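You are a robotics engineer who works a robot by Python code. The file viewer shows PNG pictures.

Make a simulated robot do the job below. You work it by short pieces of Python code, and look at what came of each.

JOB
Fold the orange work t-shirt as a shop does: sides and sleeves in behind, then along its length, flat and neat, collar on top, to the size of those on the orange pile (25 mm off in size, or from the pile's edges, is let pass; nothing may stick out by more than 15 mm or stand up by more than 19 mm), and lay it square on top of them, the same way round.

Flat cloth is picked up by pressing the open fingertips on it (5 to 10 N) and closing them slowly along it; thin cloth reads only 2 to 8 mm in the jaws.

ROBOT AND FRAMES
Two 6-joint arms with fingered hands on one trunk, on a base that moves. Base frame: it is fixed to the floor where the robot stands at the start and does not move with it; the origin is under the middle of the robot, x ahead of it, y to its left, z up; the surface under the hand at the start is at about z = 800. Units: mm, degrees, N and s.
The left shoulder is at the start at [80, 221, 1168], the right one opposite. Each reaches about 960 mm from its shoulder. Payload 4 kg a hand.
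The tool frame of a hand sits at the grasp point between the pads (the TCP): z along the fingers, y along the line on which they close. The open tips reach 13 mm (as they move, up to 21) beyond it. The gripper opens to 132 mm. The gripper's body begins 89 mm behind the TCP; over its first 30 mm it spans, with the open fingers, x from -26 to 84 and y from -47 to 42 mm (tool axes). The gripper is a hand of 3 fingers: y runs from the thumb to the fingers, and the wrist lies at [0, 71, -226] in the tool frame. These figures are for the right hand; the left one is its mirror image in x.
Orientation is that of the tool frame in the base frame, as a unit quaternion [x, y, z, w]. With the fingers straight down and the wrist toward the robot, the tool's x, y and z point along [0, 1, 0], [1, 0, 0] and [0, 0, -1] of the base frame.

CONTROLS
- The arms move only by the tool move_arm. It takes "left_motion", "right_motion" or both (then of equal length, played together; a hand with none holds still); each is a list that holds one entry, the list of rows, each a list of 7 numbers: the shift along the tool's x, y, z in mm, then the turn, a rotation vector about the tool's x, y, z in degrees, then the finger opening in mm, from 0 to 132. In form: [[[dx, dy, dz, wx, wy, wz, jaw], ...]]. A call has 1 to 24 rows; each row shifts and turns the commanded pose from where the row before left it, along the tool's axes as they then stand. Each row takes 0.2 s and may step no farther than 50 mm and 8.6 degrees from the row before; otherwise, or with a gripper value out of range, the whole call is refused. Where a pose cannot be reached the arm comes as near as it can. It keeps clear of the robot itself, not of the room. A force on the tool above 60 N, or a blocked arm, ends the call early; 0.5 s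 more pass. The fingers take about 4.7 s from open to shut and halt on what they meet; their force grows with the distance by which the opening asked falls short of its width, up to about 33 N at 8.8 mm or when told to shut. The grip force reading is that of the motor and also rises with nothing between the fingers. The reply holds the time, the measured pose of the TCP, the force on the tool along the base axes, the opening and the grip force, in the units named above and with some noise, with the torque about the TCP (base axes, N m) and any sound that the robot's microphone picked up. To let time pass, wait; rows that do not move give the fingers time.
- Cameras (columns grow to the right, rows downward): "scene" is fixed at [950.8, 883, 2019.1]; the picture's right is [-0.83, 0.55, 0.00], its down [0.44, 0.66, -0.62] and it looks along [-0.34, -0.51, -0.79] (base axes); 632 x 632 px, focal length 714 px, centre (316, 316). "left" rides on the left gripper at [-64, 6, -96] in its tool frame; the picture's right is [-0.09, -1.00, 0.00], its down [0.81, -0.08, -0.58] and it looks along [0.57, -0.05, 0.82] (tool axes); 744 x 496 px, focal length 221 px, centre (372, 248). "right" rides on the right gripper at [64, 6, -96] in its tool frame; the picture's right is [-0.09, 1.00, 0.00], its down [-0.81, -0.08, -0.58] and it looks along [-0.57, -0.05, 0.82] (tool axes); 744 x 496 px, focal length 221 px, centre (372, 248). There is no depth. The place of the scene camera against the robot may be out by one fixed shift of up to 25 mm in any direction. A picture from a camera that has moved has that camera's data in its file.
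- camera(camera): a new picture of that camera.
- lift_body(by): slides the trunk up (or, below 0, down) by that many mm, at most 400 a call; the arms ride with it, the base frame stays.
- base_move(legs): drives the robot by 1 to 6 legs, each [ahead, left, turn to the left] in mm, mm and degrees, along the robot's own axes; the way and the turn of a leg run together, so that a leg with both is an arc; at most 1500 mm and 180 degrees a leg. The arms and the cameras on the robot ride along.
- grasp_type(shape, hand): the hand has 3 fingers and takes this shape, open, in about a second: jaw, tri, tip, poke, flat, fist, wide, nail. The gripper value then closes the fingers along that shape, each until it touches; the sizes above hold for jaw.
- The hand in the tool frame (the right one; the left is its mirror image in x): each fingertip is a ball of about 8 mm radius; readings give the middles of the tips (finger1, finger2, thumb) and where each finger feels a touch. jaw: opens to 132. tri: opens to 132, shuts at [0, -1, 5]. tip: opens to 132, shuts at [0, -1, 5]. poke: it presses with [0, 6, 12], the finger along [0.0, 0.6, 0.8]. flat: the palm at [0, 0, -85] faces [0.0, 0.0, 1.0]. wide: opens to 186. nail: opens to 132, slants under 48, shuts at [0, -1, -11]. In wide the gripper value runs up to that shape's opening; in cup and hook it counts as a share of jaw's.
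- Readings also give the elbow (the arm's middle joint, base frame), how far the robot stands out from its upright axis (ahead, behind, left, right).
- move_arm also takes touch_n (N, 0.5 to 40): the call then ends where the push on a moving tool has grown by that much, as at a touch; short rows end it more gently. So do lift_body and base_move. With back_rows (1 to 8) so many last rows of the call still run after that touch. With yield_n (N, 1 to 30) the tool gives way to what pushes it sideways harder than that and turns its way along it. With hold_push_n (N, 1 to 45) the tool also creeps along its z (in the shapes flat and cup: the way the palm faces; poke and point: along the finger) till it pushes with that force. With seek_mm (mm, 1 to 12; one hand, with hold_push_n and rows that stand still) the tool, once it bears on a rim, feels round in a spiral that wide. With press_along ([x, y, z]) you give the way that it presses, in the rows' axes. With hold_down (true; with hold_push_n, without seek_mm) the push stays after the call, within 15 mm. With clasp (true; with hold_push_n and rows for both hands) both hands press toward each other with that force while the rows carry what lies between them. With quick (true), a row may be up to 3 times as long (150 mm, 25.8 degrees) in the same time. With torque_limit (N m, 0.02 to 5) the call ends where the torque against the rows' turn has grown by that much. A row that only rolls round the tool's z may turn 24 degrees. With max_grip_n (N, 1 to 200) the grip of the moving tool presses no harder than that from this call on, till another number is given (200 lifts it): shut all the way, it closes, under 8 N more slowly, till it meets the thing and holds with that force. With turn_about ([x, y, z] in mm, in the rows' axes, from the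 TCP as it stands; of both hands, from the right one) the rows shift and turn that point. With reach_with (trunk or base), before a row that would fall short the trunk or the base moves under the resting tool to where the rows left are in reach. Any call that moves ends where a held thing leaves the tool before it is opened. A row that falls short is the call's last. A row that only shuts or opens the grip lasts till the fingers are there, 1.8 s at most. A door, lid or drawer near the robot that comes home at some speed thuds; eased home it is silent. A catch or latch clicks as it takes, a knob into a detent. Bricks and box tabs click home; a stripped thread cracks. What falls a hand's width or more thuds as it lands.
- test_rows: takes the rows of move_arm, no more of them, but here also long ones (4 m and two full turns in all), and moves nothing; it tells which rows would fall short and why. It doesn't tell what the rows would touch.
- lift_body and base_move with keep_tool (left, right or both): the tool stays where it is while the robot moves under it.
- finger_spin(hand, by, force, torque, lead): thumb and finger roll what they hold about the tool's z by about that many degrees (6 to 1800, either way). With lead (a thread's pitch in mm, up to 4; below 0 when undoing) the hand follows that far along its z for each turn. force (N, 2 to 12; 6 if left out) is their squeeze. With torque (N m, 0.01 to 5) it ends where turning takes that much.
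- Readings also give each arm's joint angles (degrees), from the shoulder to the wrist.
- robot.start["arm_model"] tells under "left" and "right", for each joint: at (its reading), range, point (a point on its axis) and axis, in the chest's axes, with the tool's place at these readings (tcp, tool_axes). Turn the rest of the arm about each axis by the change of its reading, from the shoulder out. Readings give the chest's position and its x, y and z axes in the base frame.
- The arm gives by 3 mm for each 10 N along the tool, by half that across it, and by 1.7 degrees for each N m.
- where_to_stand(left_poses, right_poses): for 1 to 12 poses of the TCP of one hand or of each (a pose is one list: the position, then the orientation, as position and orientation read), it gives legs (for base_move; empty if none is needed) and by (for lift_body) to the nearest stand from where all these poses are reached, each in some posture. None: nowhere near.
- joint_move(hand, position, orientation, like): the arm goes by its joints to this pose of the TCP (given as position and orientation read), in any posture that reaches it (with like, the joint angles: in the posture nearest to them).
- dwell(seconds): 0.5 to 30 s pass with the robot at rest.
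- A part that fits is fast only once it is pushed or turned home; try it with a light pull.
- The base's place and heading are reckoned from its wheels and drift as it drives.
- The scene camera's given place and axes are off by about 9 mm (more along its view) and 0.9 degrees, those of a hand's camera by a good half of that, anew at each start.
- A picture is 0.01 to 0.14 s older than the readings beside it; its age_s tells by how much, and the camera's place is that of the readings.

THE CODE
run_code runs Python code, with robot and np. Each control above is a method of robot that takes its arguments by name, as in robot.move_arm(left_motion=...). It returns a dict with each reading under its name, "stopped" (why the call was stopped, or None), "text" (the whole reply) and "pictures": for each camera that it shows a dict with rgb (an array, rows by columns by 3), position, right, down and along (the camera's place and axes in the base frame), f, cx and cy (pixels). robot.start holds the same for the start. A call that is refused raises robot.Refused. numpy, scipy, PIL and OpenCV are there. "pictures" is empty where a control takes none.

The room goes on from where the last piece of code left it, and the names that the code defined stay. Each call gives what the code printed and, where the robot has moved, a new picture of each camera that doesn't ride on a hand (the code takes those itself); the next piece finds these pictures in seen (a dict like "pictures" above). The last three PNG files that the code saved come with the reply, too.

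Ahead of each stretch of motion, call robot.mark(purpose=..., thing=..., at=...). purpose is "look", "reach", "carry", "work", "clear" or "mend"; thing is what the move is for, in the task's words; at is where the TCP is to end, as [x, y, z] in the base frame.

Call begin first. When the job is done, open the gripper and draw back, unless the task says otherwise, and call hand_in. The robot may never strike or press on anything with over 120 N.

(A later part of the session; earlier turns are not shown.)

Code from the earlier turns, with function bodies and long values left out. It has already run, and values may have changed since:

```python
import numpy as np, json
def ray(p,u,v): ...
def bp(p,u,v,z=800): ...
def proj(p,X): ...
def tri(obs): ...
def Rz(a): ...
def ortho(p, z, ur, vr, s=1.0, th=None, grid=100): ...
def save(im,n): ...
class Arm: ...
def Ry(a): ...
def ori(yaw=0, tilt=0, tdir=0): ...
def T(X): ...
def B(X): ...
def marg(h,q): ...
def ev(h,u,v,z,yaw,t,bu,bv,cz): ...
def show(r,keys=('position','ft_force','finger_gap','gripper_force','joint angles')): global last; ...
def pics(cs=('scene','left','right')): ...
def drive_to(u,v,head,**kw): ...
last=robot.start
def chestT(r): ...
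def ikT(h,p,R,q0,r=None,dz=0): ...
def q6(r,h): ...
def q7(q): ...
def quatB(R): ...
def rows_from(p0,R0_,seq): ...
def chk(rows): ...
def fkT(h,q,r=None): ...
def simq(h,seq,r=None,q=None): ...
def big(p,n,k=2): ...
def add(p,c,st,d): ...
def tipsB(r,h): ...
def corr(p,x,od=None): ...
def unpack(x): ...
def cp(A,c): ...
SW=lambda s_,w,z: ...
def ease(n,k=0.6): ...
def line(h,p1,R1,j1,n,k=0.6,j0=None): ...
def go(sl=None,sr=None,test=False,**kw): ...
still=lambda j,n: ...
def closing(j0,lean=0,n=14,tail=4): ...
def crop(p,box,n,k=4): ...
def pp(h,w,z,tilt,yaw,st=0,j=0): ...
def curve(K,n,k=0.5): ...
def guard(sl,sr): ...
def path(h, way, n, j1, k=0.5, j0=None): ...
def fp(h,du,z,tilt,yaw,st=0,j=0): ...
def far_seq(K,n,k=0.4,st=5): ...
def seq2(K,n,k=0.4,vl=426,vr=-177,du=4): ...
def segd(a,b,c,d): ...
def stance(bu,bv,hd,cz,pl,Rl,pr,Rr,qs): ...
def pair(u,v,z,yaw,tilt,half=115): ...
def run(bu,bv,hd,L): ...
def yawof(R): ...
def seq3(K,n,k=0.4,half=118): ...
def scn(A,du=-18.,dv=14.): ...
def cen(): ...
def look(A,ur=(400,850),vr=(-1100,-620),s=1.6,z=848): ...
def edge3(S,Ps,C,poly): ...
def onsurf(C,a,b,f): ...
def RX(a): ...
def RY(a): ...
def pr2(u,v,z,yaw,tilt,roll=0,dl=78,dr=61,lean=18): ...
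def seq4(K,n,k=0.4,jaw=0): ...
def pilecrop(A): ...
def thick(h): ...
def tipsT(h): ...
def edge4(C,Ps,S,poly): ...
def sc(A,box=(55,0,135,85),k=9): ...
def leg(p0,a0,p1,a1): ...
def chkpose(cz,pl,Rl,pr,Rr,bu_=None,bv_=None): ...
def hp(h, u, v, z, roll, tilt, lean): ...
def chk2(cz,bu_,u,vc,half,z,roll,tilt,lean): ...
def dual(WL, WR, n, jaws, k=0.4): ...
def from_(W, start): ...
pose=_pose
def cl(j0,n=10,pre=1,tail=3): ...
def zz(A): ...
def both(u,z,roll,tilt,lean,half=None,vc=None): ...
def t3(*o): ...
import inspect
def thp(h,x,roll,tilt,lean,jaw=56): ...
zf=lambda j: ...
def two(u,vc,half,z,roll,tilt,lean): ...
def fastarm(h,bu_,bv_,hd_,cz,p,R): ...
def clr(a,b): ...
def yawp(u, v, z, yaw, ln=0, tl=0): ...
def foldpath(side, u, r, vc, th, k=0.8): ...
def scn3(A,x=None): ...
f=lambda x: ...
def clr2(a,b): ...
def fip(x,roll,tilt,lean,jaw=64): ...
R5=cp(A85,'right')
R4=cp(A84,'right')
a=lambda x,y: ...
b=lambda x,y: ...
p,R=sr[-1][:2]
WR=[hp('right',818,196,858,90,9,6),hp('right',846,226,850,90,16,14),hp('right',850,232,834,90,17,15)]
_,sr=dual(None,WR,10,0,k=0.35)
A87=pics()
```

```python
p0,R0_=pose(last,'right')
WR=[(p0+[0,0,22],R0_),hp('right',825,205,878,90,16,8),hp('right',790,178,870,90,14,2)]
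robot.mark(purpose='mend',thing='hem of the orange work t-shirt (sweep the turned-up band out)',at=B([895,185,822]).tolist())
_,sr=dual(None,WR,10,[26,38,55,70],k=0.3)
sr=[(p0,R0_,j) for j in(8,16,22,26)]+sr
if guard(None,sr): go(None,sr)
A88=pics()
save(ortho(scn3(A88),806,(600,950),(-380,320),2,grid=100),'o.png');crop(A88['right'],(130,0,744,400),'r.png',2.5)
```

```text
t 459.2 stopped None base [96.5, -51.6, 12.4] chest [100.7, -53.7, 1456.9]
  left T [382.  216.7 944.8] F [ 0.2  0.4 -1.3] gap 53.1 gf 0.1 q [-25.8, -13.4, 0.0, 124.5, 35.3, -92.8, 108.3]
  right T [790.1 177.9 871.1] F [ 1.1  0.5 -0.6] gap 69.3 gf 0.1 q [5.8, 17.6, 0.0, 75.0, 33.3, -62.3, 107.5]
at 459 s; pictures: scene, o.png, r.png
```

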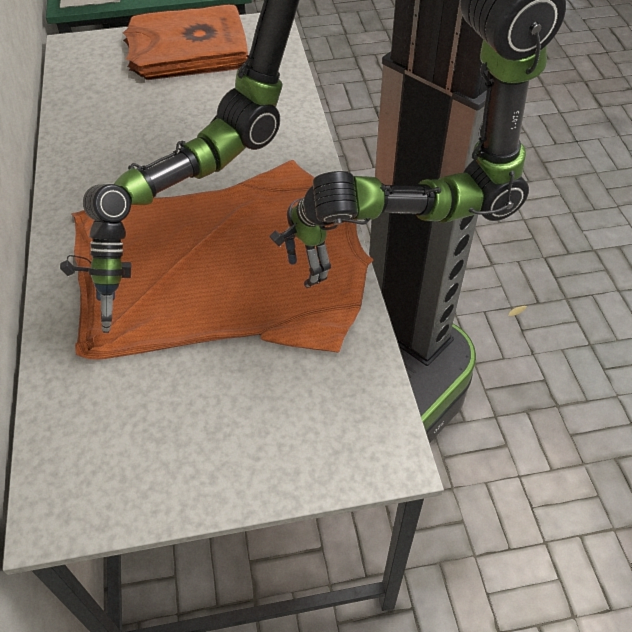

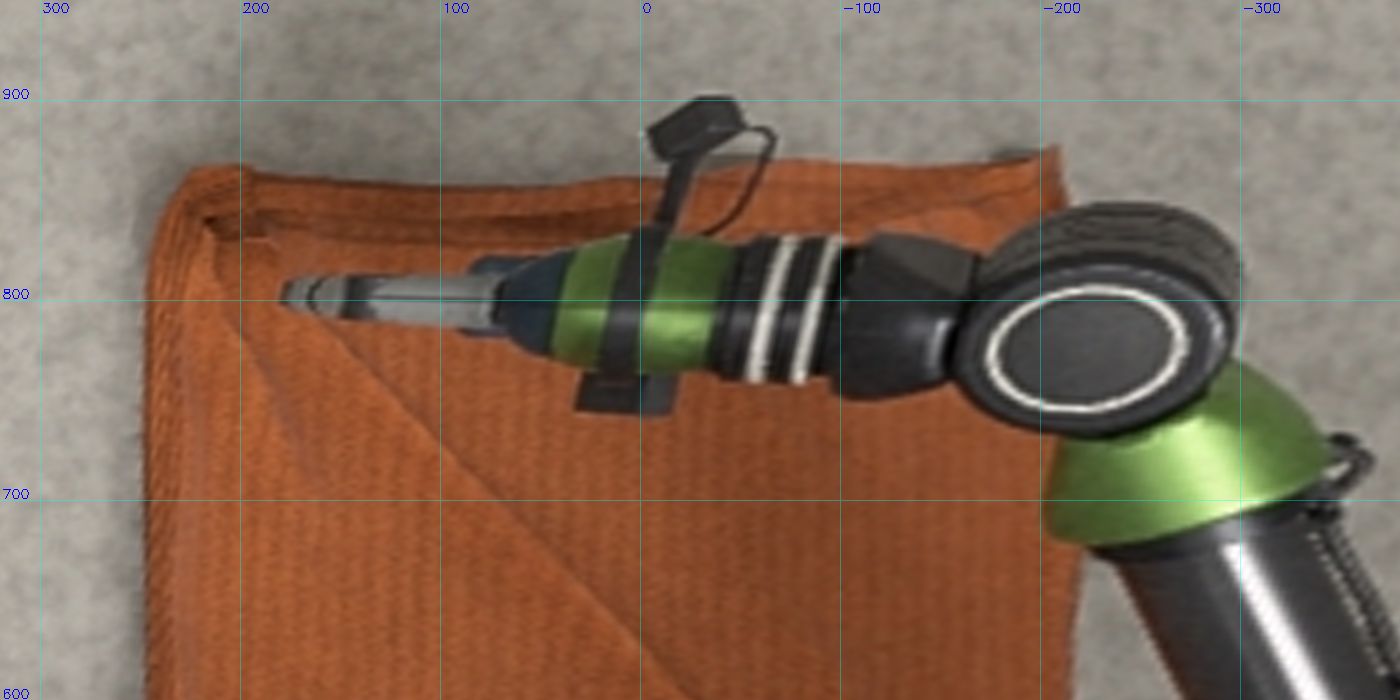

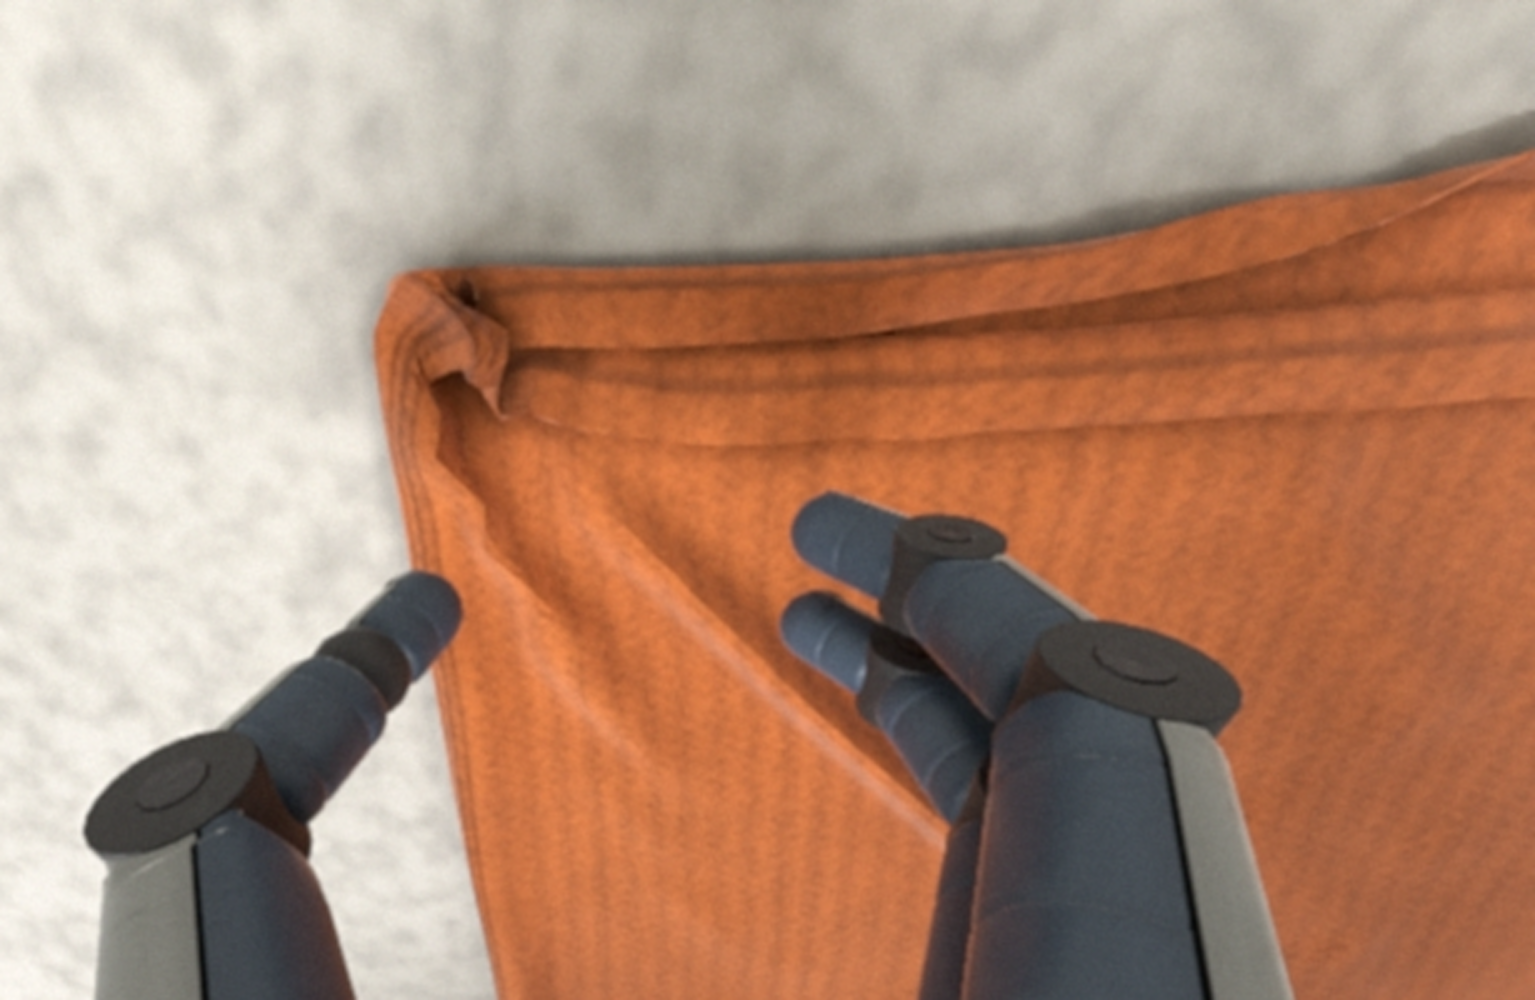

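```python
robot.mark(purpose='reach',thing='left sleeve of the orange work t-shirt',at=B([352,305,822]).tolist())
WL=[yawp(360,285,900,84,tl=3),yawp(353,305,858,68)]
sl,_=dual(WL,None,9,[53,46,42],k=0.35)
if guard(sl,None): go(sl,None)
A89=pics();L=cp(A89,'left')
save(np.hstack([ortho(L,810,(180,560),(120,420),2.4,grid=50),ortho(scn3(A89),810,(180,560),(120,420),2.4,grid=50)]),'o.png');big(A89['left'],'l.png',2)
```

```text
left hand would fall short: row 6, 7, 8, 9 (row 6: joint 5 at its end (1 is at the shoulder); short by 14.0 mm and 6.0 degrees; the last pose is in reach with the trunk moved by 100.0 mm; with reach_with the robot looks for a place from which the rows are in reach)
left fingertips at the last pose, as now bent (base frame): [[477.0, 159.0, 853.0], [461.0, 176.0, 852.0], [419.0, 117.0, 854.0]]
at 459 s; pictures: scene, o.png, l.png
```

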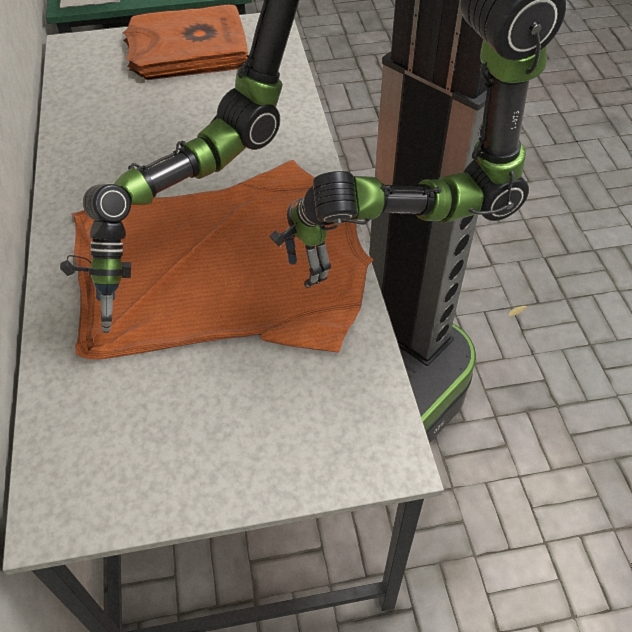

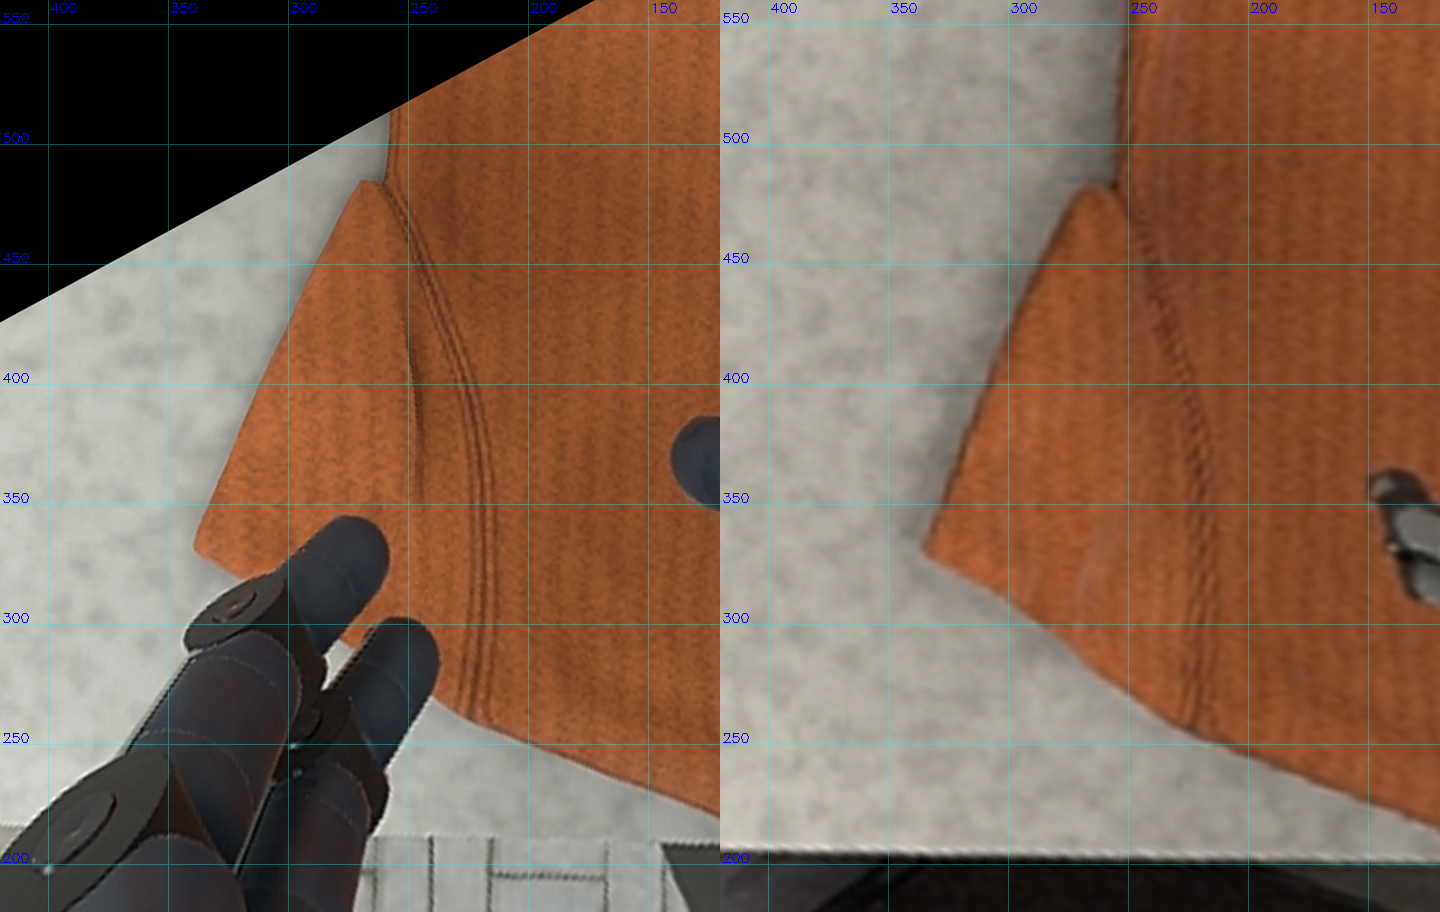

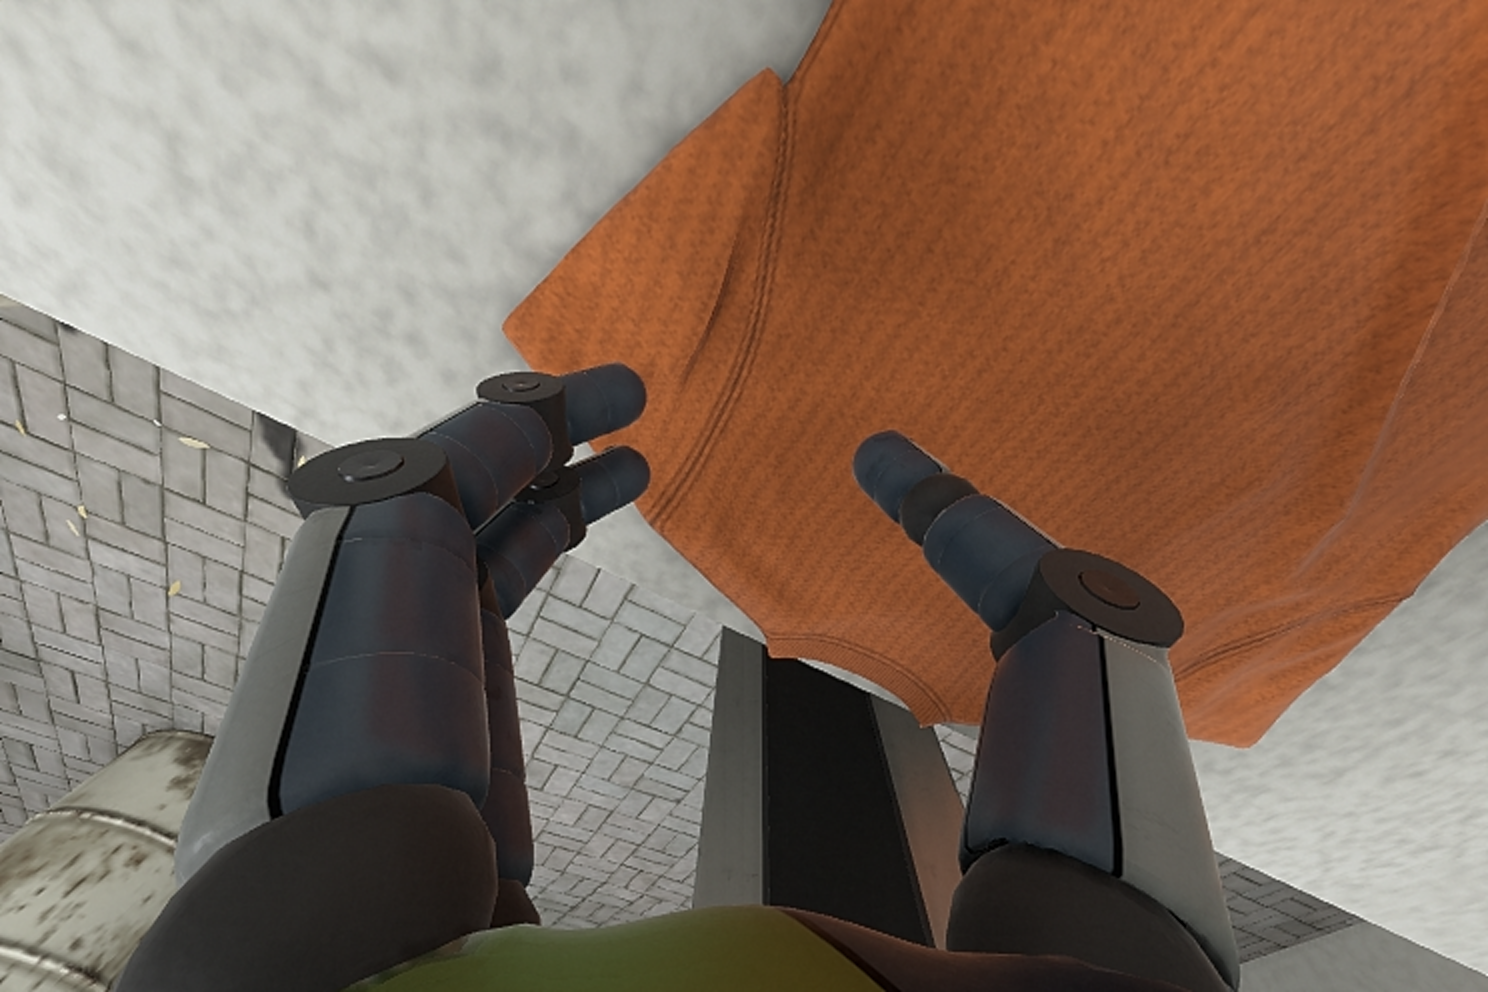

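```python
print(fastarm('left',109,-10,35.4,1457,*pose(last,'left'))[0],last['left_joint angles'])
WL=[yawp(364,292,895,96,tl=4),yawp(358,311,826,90)]
sl,_=dual(WL,None,11,[53,46,42],k=0.35)
if guard(sl,None):
    go(sl,None)
    # press, then shut with the thumb staying in place
    js=np.linspace(42,0,11)[1:]
    rows=[[0,0,0,0,0,0,42]]*4+[[0,-1.6,0,0,0,0,float(j)] for j in js]+[[0,0,0,0,0,0,0]]*4
    r=robot.move_arm(left_motion=[rows],hold_push_n=6);show(r);print(thick('left'))
A90=pics();crop(A90['left'],(180,60,600,360),'l.png',3.4)
```

```text
32.482016049703404 [-25.8, -13.4, 0.0, 124.5, 35.3, -92.8, 108.3]
t 461.9 stopped None base [96.5, -51.6, 12.4] chest [101.3, -53.5, 1456.9]
  left T [357.7 311.5 825.9] F [-0.9  0.8  0.1] gap 42.7 gf 0.0 q [-7.1, -4.7, 0.0, 96.4, 36.7, -109.2, 68.5]
  right T [790.1 178.1 870.9] F [ 1.2  0.3 -0.8] gap 69.3 gf 0.0 q [5.8, 17.6, 0.0, 75.1, 33.2, -62.3, 107.5]
t 465.7 stopped None base [96.5, -51.6, 12.4] chest [100.9, -53.6, 1457.0]
  left T [358.2 295.6 813.4] F [-0.7  2.6  5.5] gap 12.5 gf 33.1 q [-9.5, -5.6, 0.0, 95.2, 36.8, -106.0, 69.3]
  right T [790. 178. 871.] F [ 1.3  0.5 -0.7] gap 69.3 gf 0.0 q [5.8, 17.6, 0.0, 75.0, 33.2, -62.3, 107.5]
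[(np.float64(-12.4), 1.8), (np.float64(11.9), 2.8)]
at 466 s; pictures: scene, l.png
```

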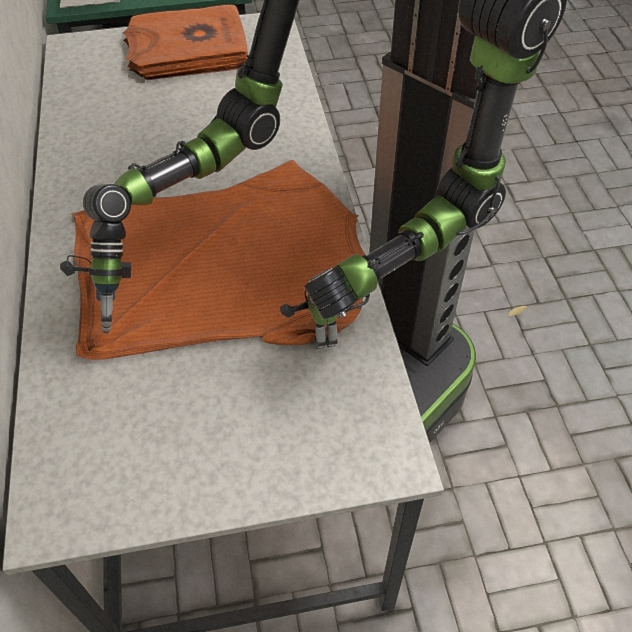

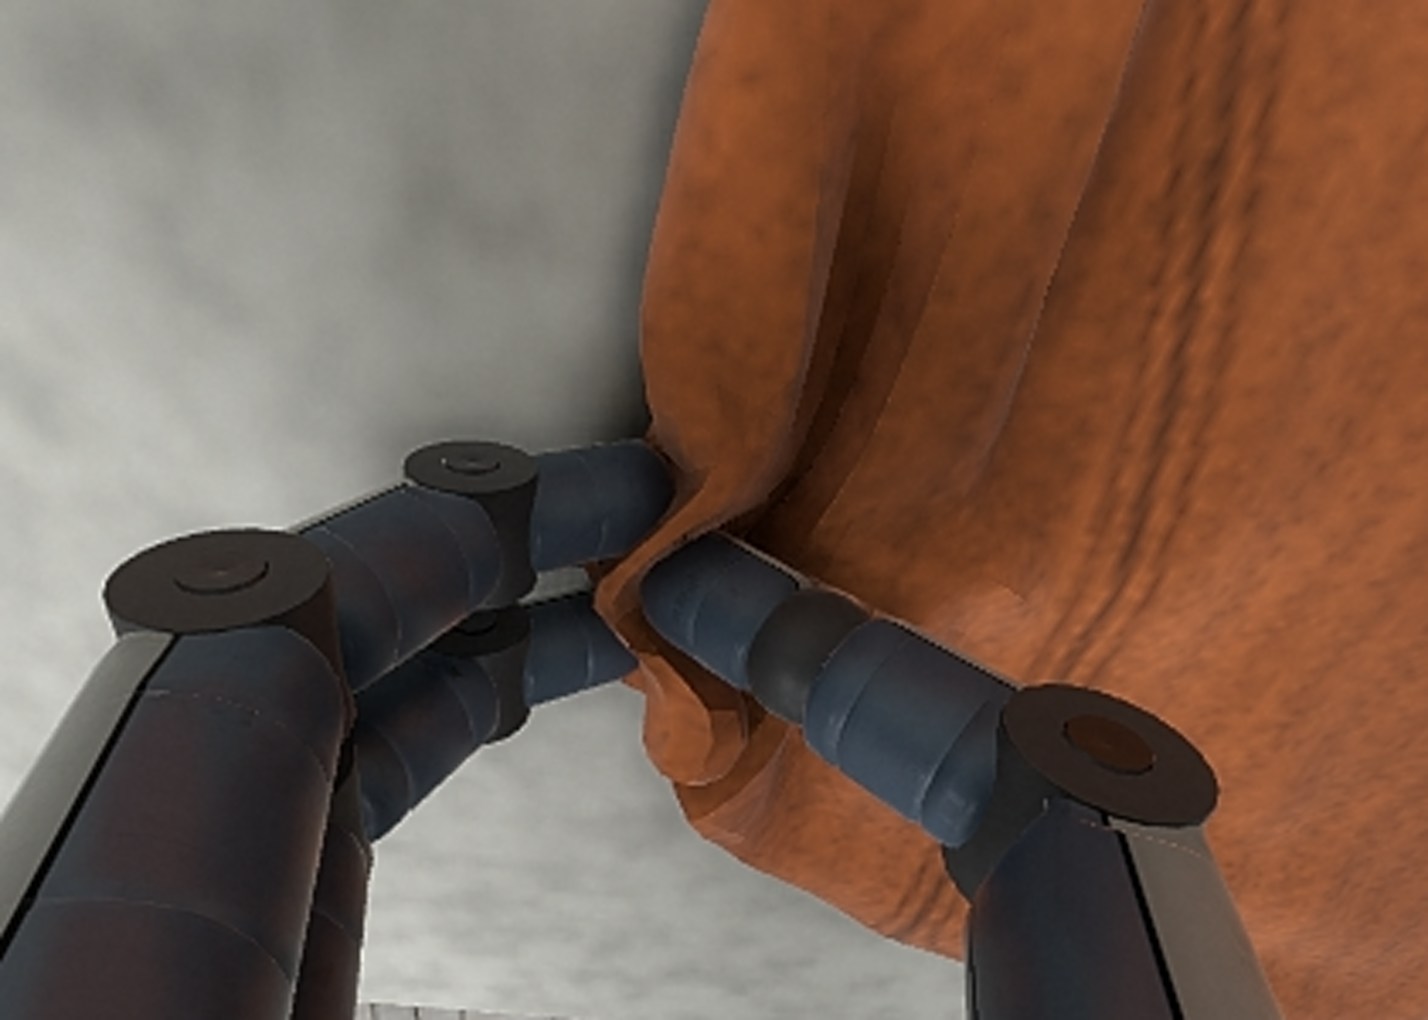

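```python
src=inspect.getsource(fastarm).replace("-np.radians(-6.3)*-1","+np.radians(5.5)");exec(src)
print(fastarm('left',109,-10,35.4,1457,*pose(last,'left'))[0],fastarm('right',109,-10,35.4,1457,*pose(last,'right'))[0])
R8=cp(A88,'right')
print([T(bp(R8,130+x/2.5,y/2.5,z)).round(0) for x,y,z in[(440,385,812),(500,412,815),(400,272,812),(650,440,810),(650,350,812),(650,265,810)]])
WR=[thp('right',x,ro,t,l,64) for x,ro,t,l in[((792,212,835),62,26,2),((803,213,816),55,30,3),((850,222,816),55,30,4),((905,238,817),55,32,6),((905,236,850),55,32,6)]]
robot.mark(purpose='mend',thing='hem of the orange work t-shirt (sweep the rolled corner out)',at=B(WR[-2][0]).tolist())
_,sr=dual(None,WR,18,64,k=0.2)
if guard(None,sr): go(None,sr)
A91=pics()
save(ortho(scn3(A91),806,(600,980),(-380,320),2,grid=100),'o.png');big(A91['right'],'r.png',2)
```

```text
10.022243484091447 45.3035499341259
[array([839., 228., 812.]), array([831., 211., 815.]), array([868., 233., 812.]), array([819., 169., 810.]), array([843., 168., 812.]), array([863., 166., 810.])]
right hand would fall short: row 15, 16 (row 15: the arm is stretched; short by 7.0 mm and 0.0 degrees; another posture of the arm reaches the last pose; with reach_with the robot looks for a place from which the rows are in reach)
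right fingertips at the last pose, as now bent (base frame): [[949.0, -214.0, 874.0], [928.0, -220.0, 863.0], [925.0, -133.0, 849.0]]
at 466 s; pictures: scene, o.png, r.png
```

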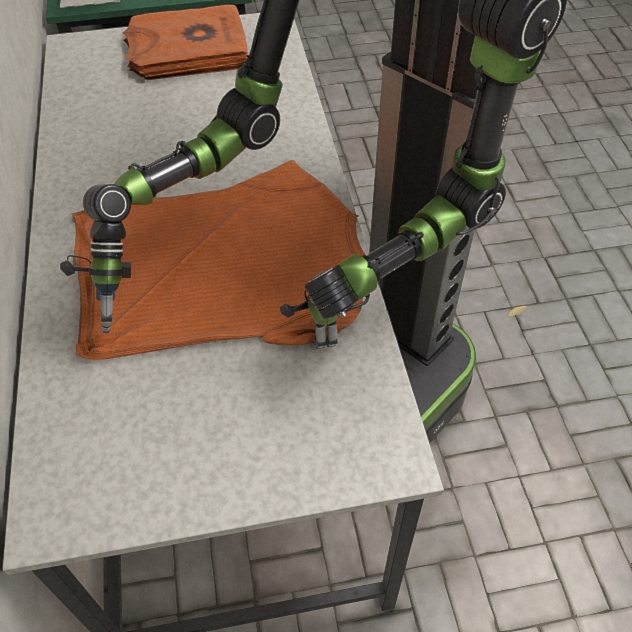

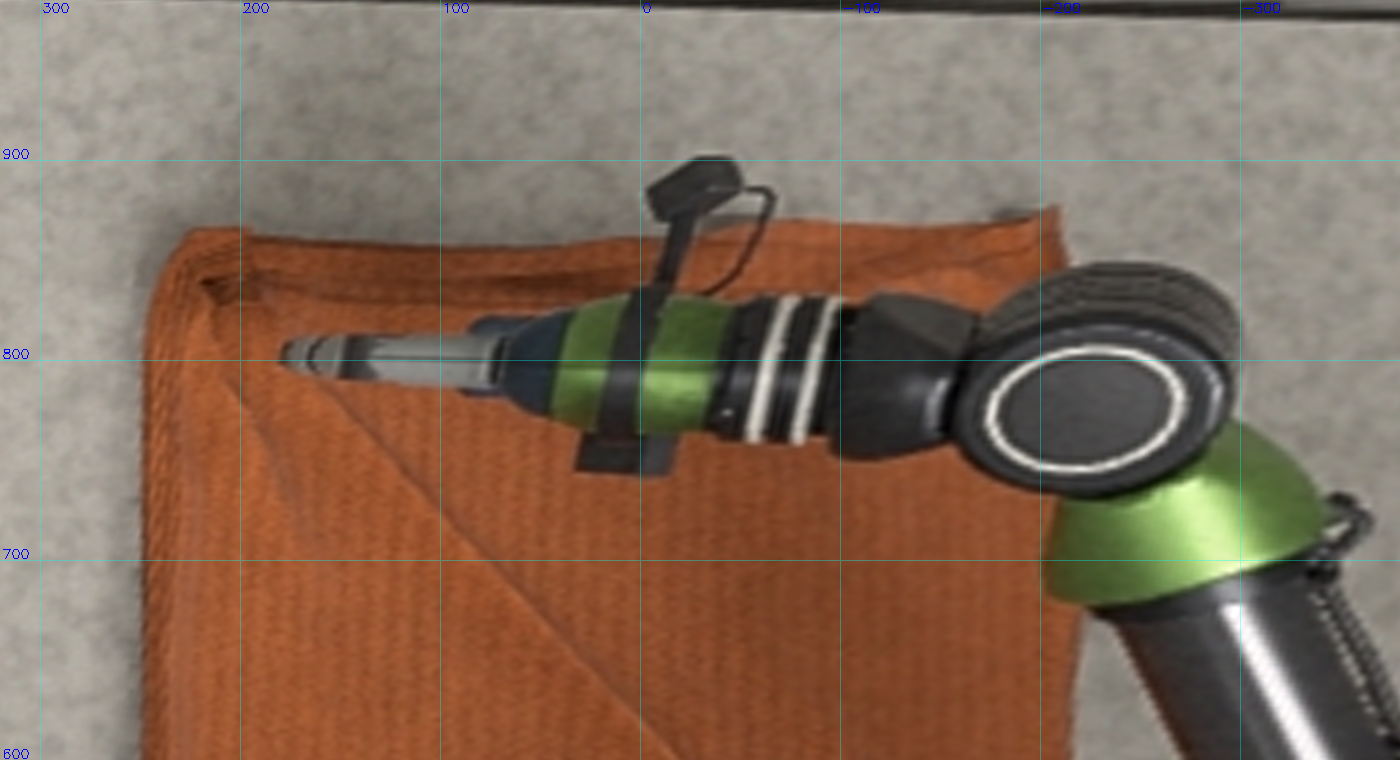

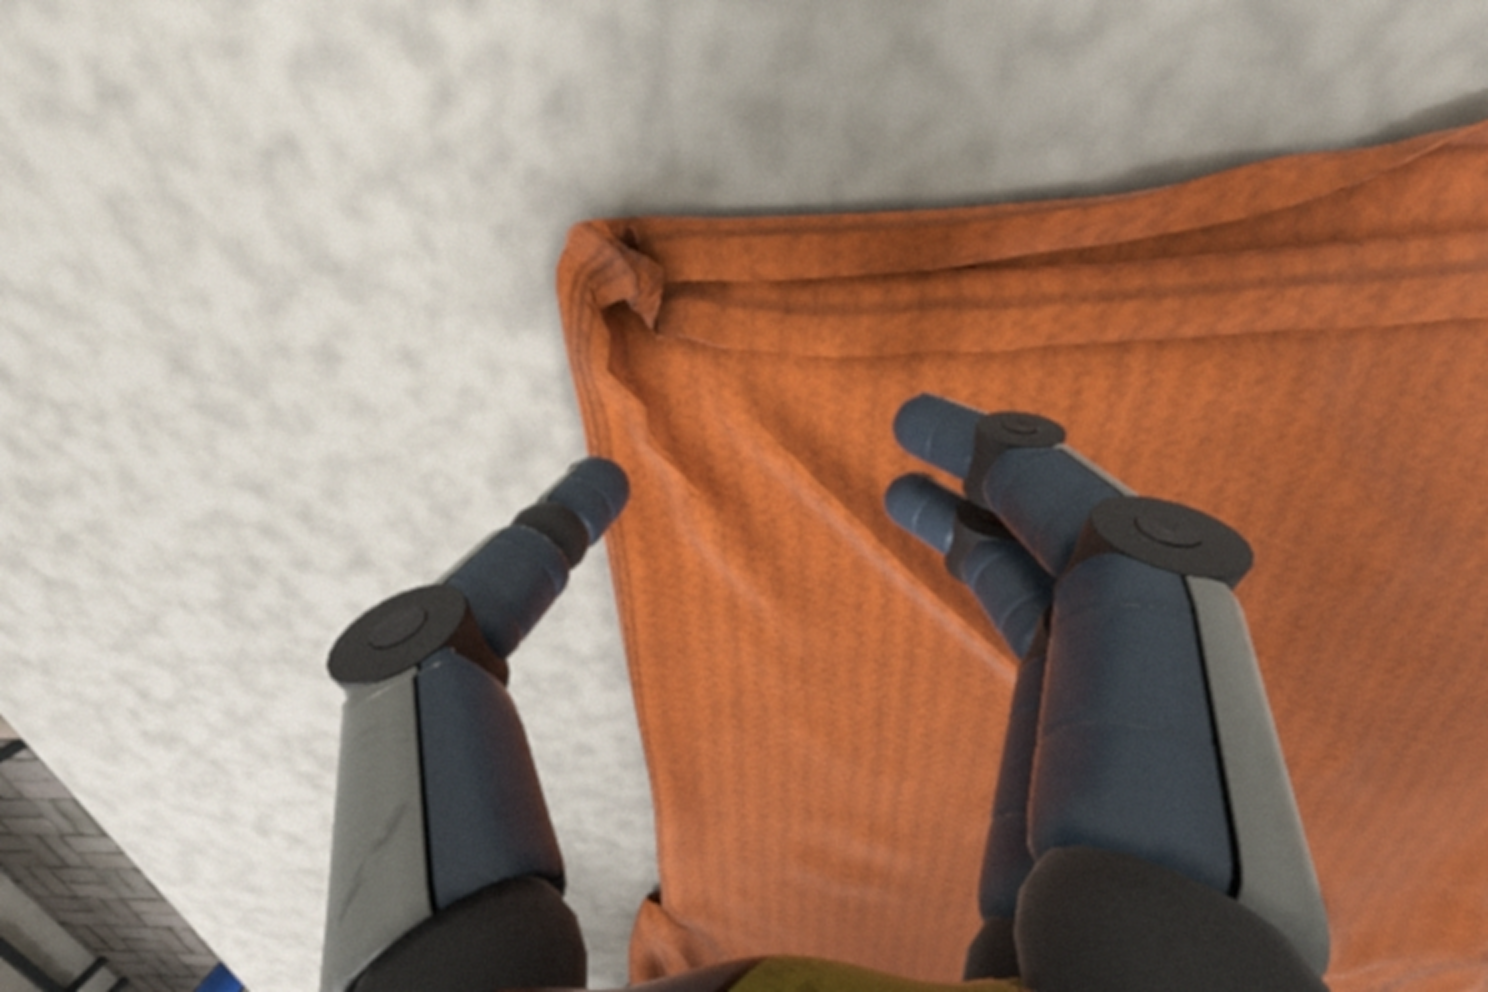

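```python
WR=[thp('right',x,ro,t,l,54) for x,ro,t,l in[((794,214,836),64,27,2),((805,216,816),57,33,4),((850,224,816),57,35,6),((898,238,817),57,37,9),((897,236,850),57,37,9)]]
_,sr=dual(None,WR,18,[66,56,54,54,54,54],k=0.2)
if guard(None,sr): go(None,sr)
A91=pics()
save(ortho(scn3(A91),806,(600,980),(-380,320),2,grid=100),'o.png');big(A91['right'],'r.png',2)
```

```text
t 469.8 stopped None base [96.5, -51.6, 12.4] chest [101.1, -53.8, 1457.0]
  left T [358.  295.2 813.4] F [-1.1  2.3  5.7] gap 12.5 gf 32.9 q [-9.5, -5.7, 0.0, 95.3, 36.9, -106.0, 69.3]
  right T [912.9 205.  860.3] F [ 1.4  0.3 -0.9] gap 54.4 gf 0.1 q [8.6, 34.7, 0.0, 42.3, 39.2, -55.1, 52.7]
at 470 s; pictures: scene, o.png, r.png
```

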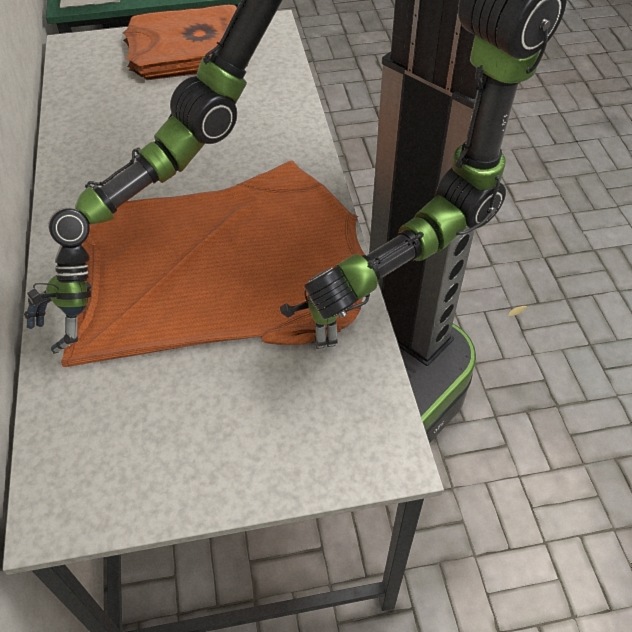

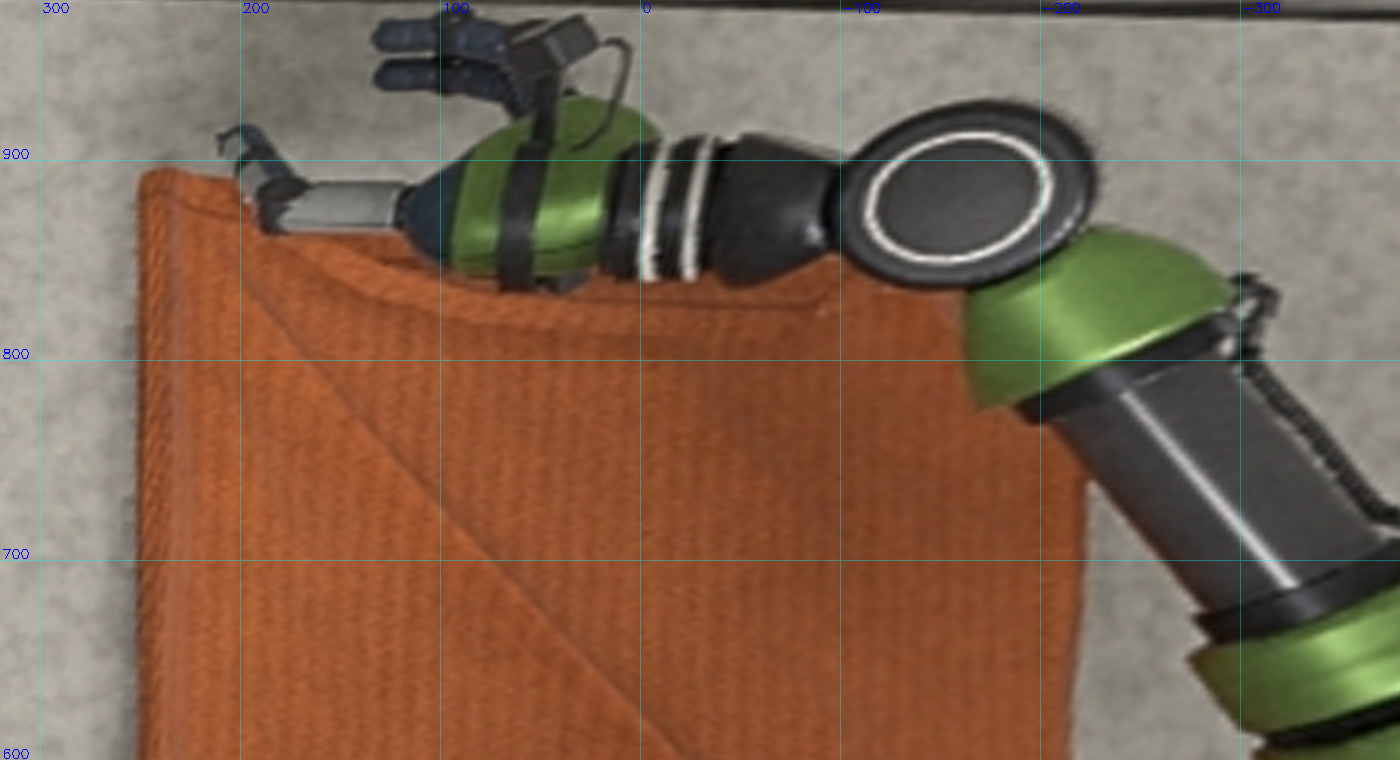

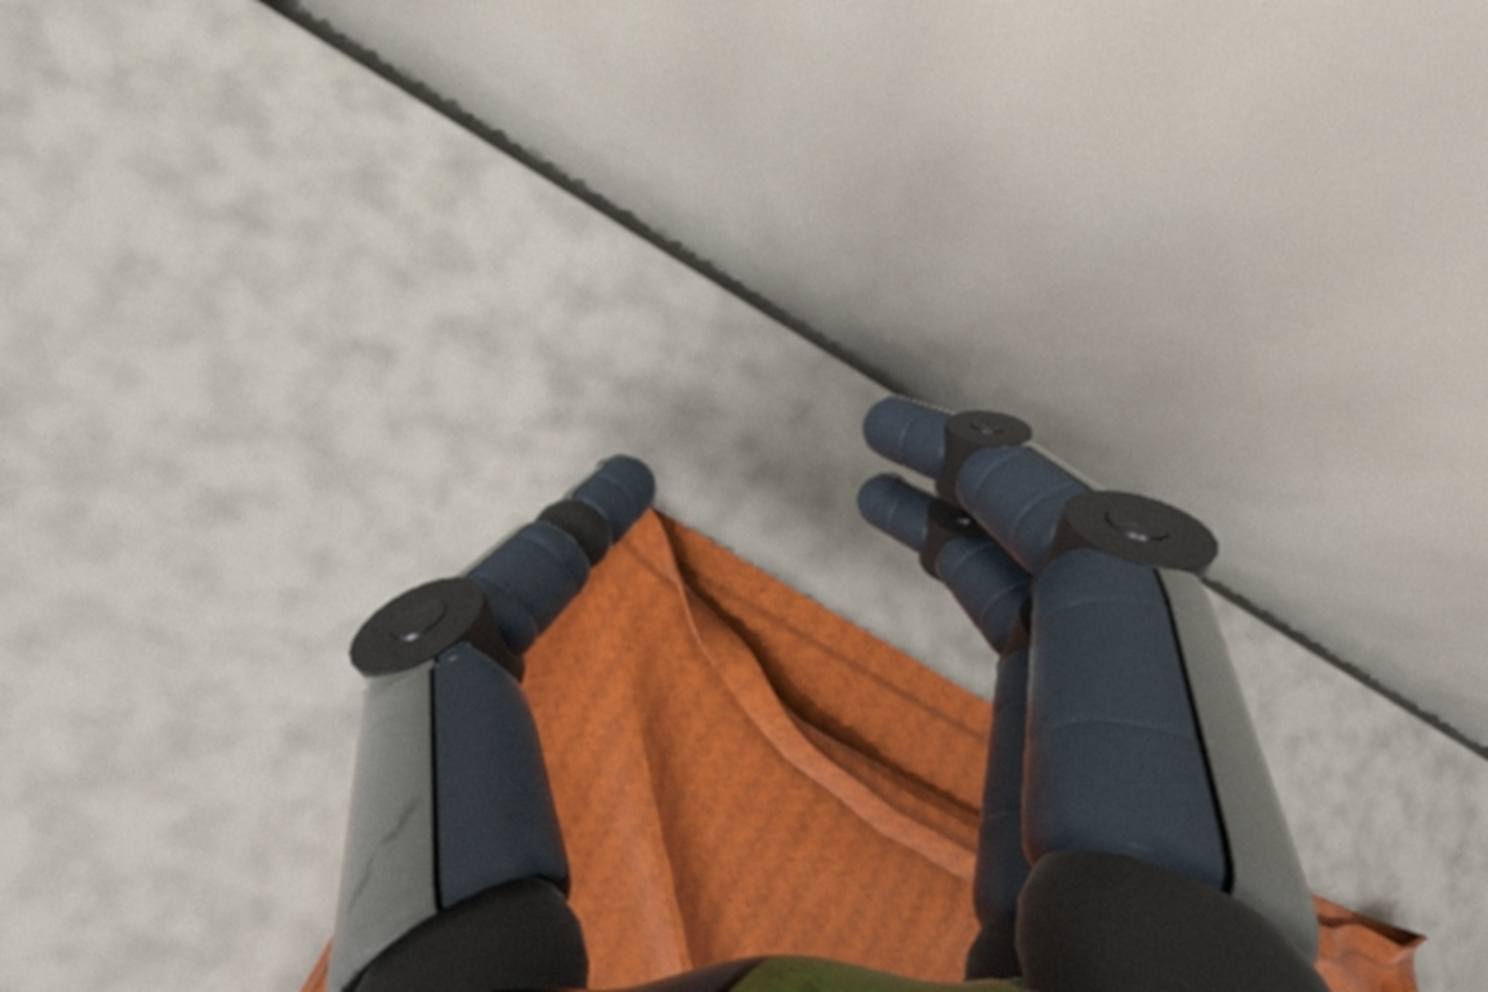

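```python
WR=[thp('right',x,ro,t,l,54) for x,ro,t,l in[((830,160,862),55,35,5),((797,122,838),52,34,2),((802,115,816),52,34,2),((845,100,816),52,35,2),((892,80,817),52,36,2),((890,78,850),52,36,2)]]
robot.mark(purpose='mend',thing='hem of the orange work t-shirt (sweep the turned-up band out)',at=B(WR[-2][0]).tolist())
_,sr=dual(None,WR,22,54,k=0.15)
if guard(None,sr): go(None,sr)
A92=pics()
save(ortho(scn3(A92),806,(600,980),(-380,320),2,grid=100),'o.png');big(A92['right'],'r.png',2)
```

```text
t 474.8 stopped None base [96.5, -51.6, 12.4] chest [101.0, -54.1, 1457.0]
  left T [358.1 295.2 813.4] F [-1.4  2.2  5.7] gap 12.5 gf 33.4 q [-9.5, -5.6, 0.0, 95.2, 36.9, -106.0, 69.3]
  right T [905.3  49.5 866. ] F [ 1.3  0.5 -0.6] gap 54.4 gf 0.1 q [20.8, 22.5, 0.0, 65.3, 30.3, -73.3, 51.1]
at 475 s; pictures: scene, o.png, r.png
```

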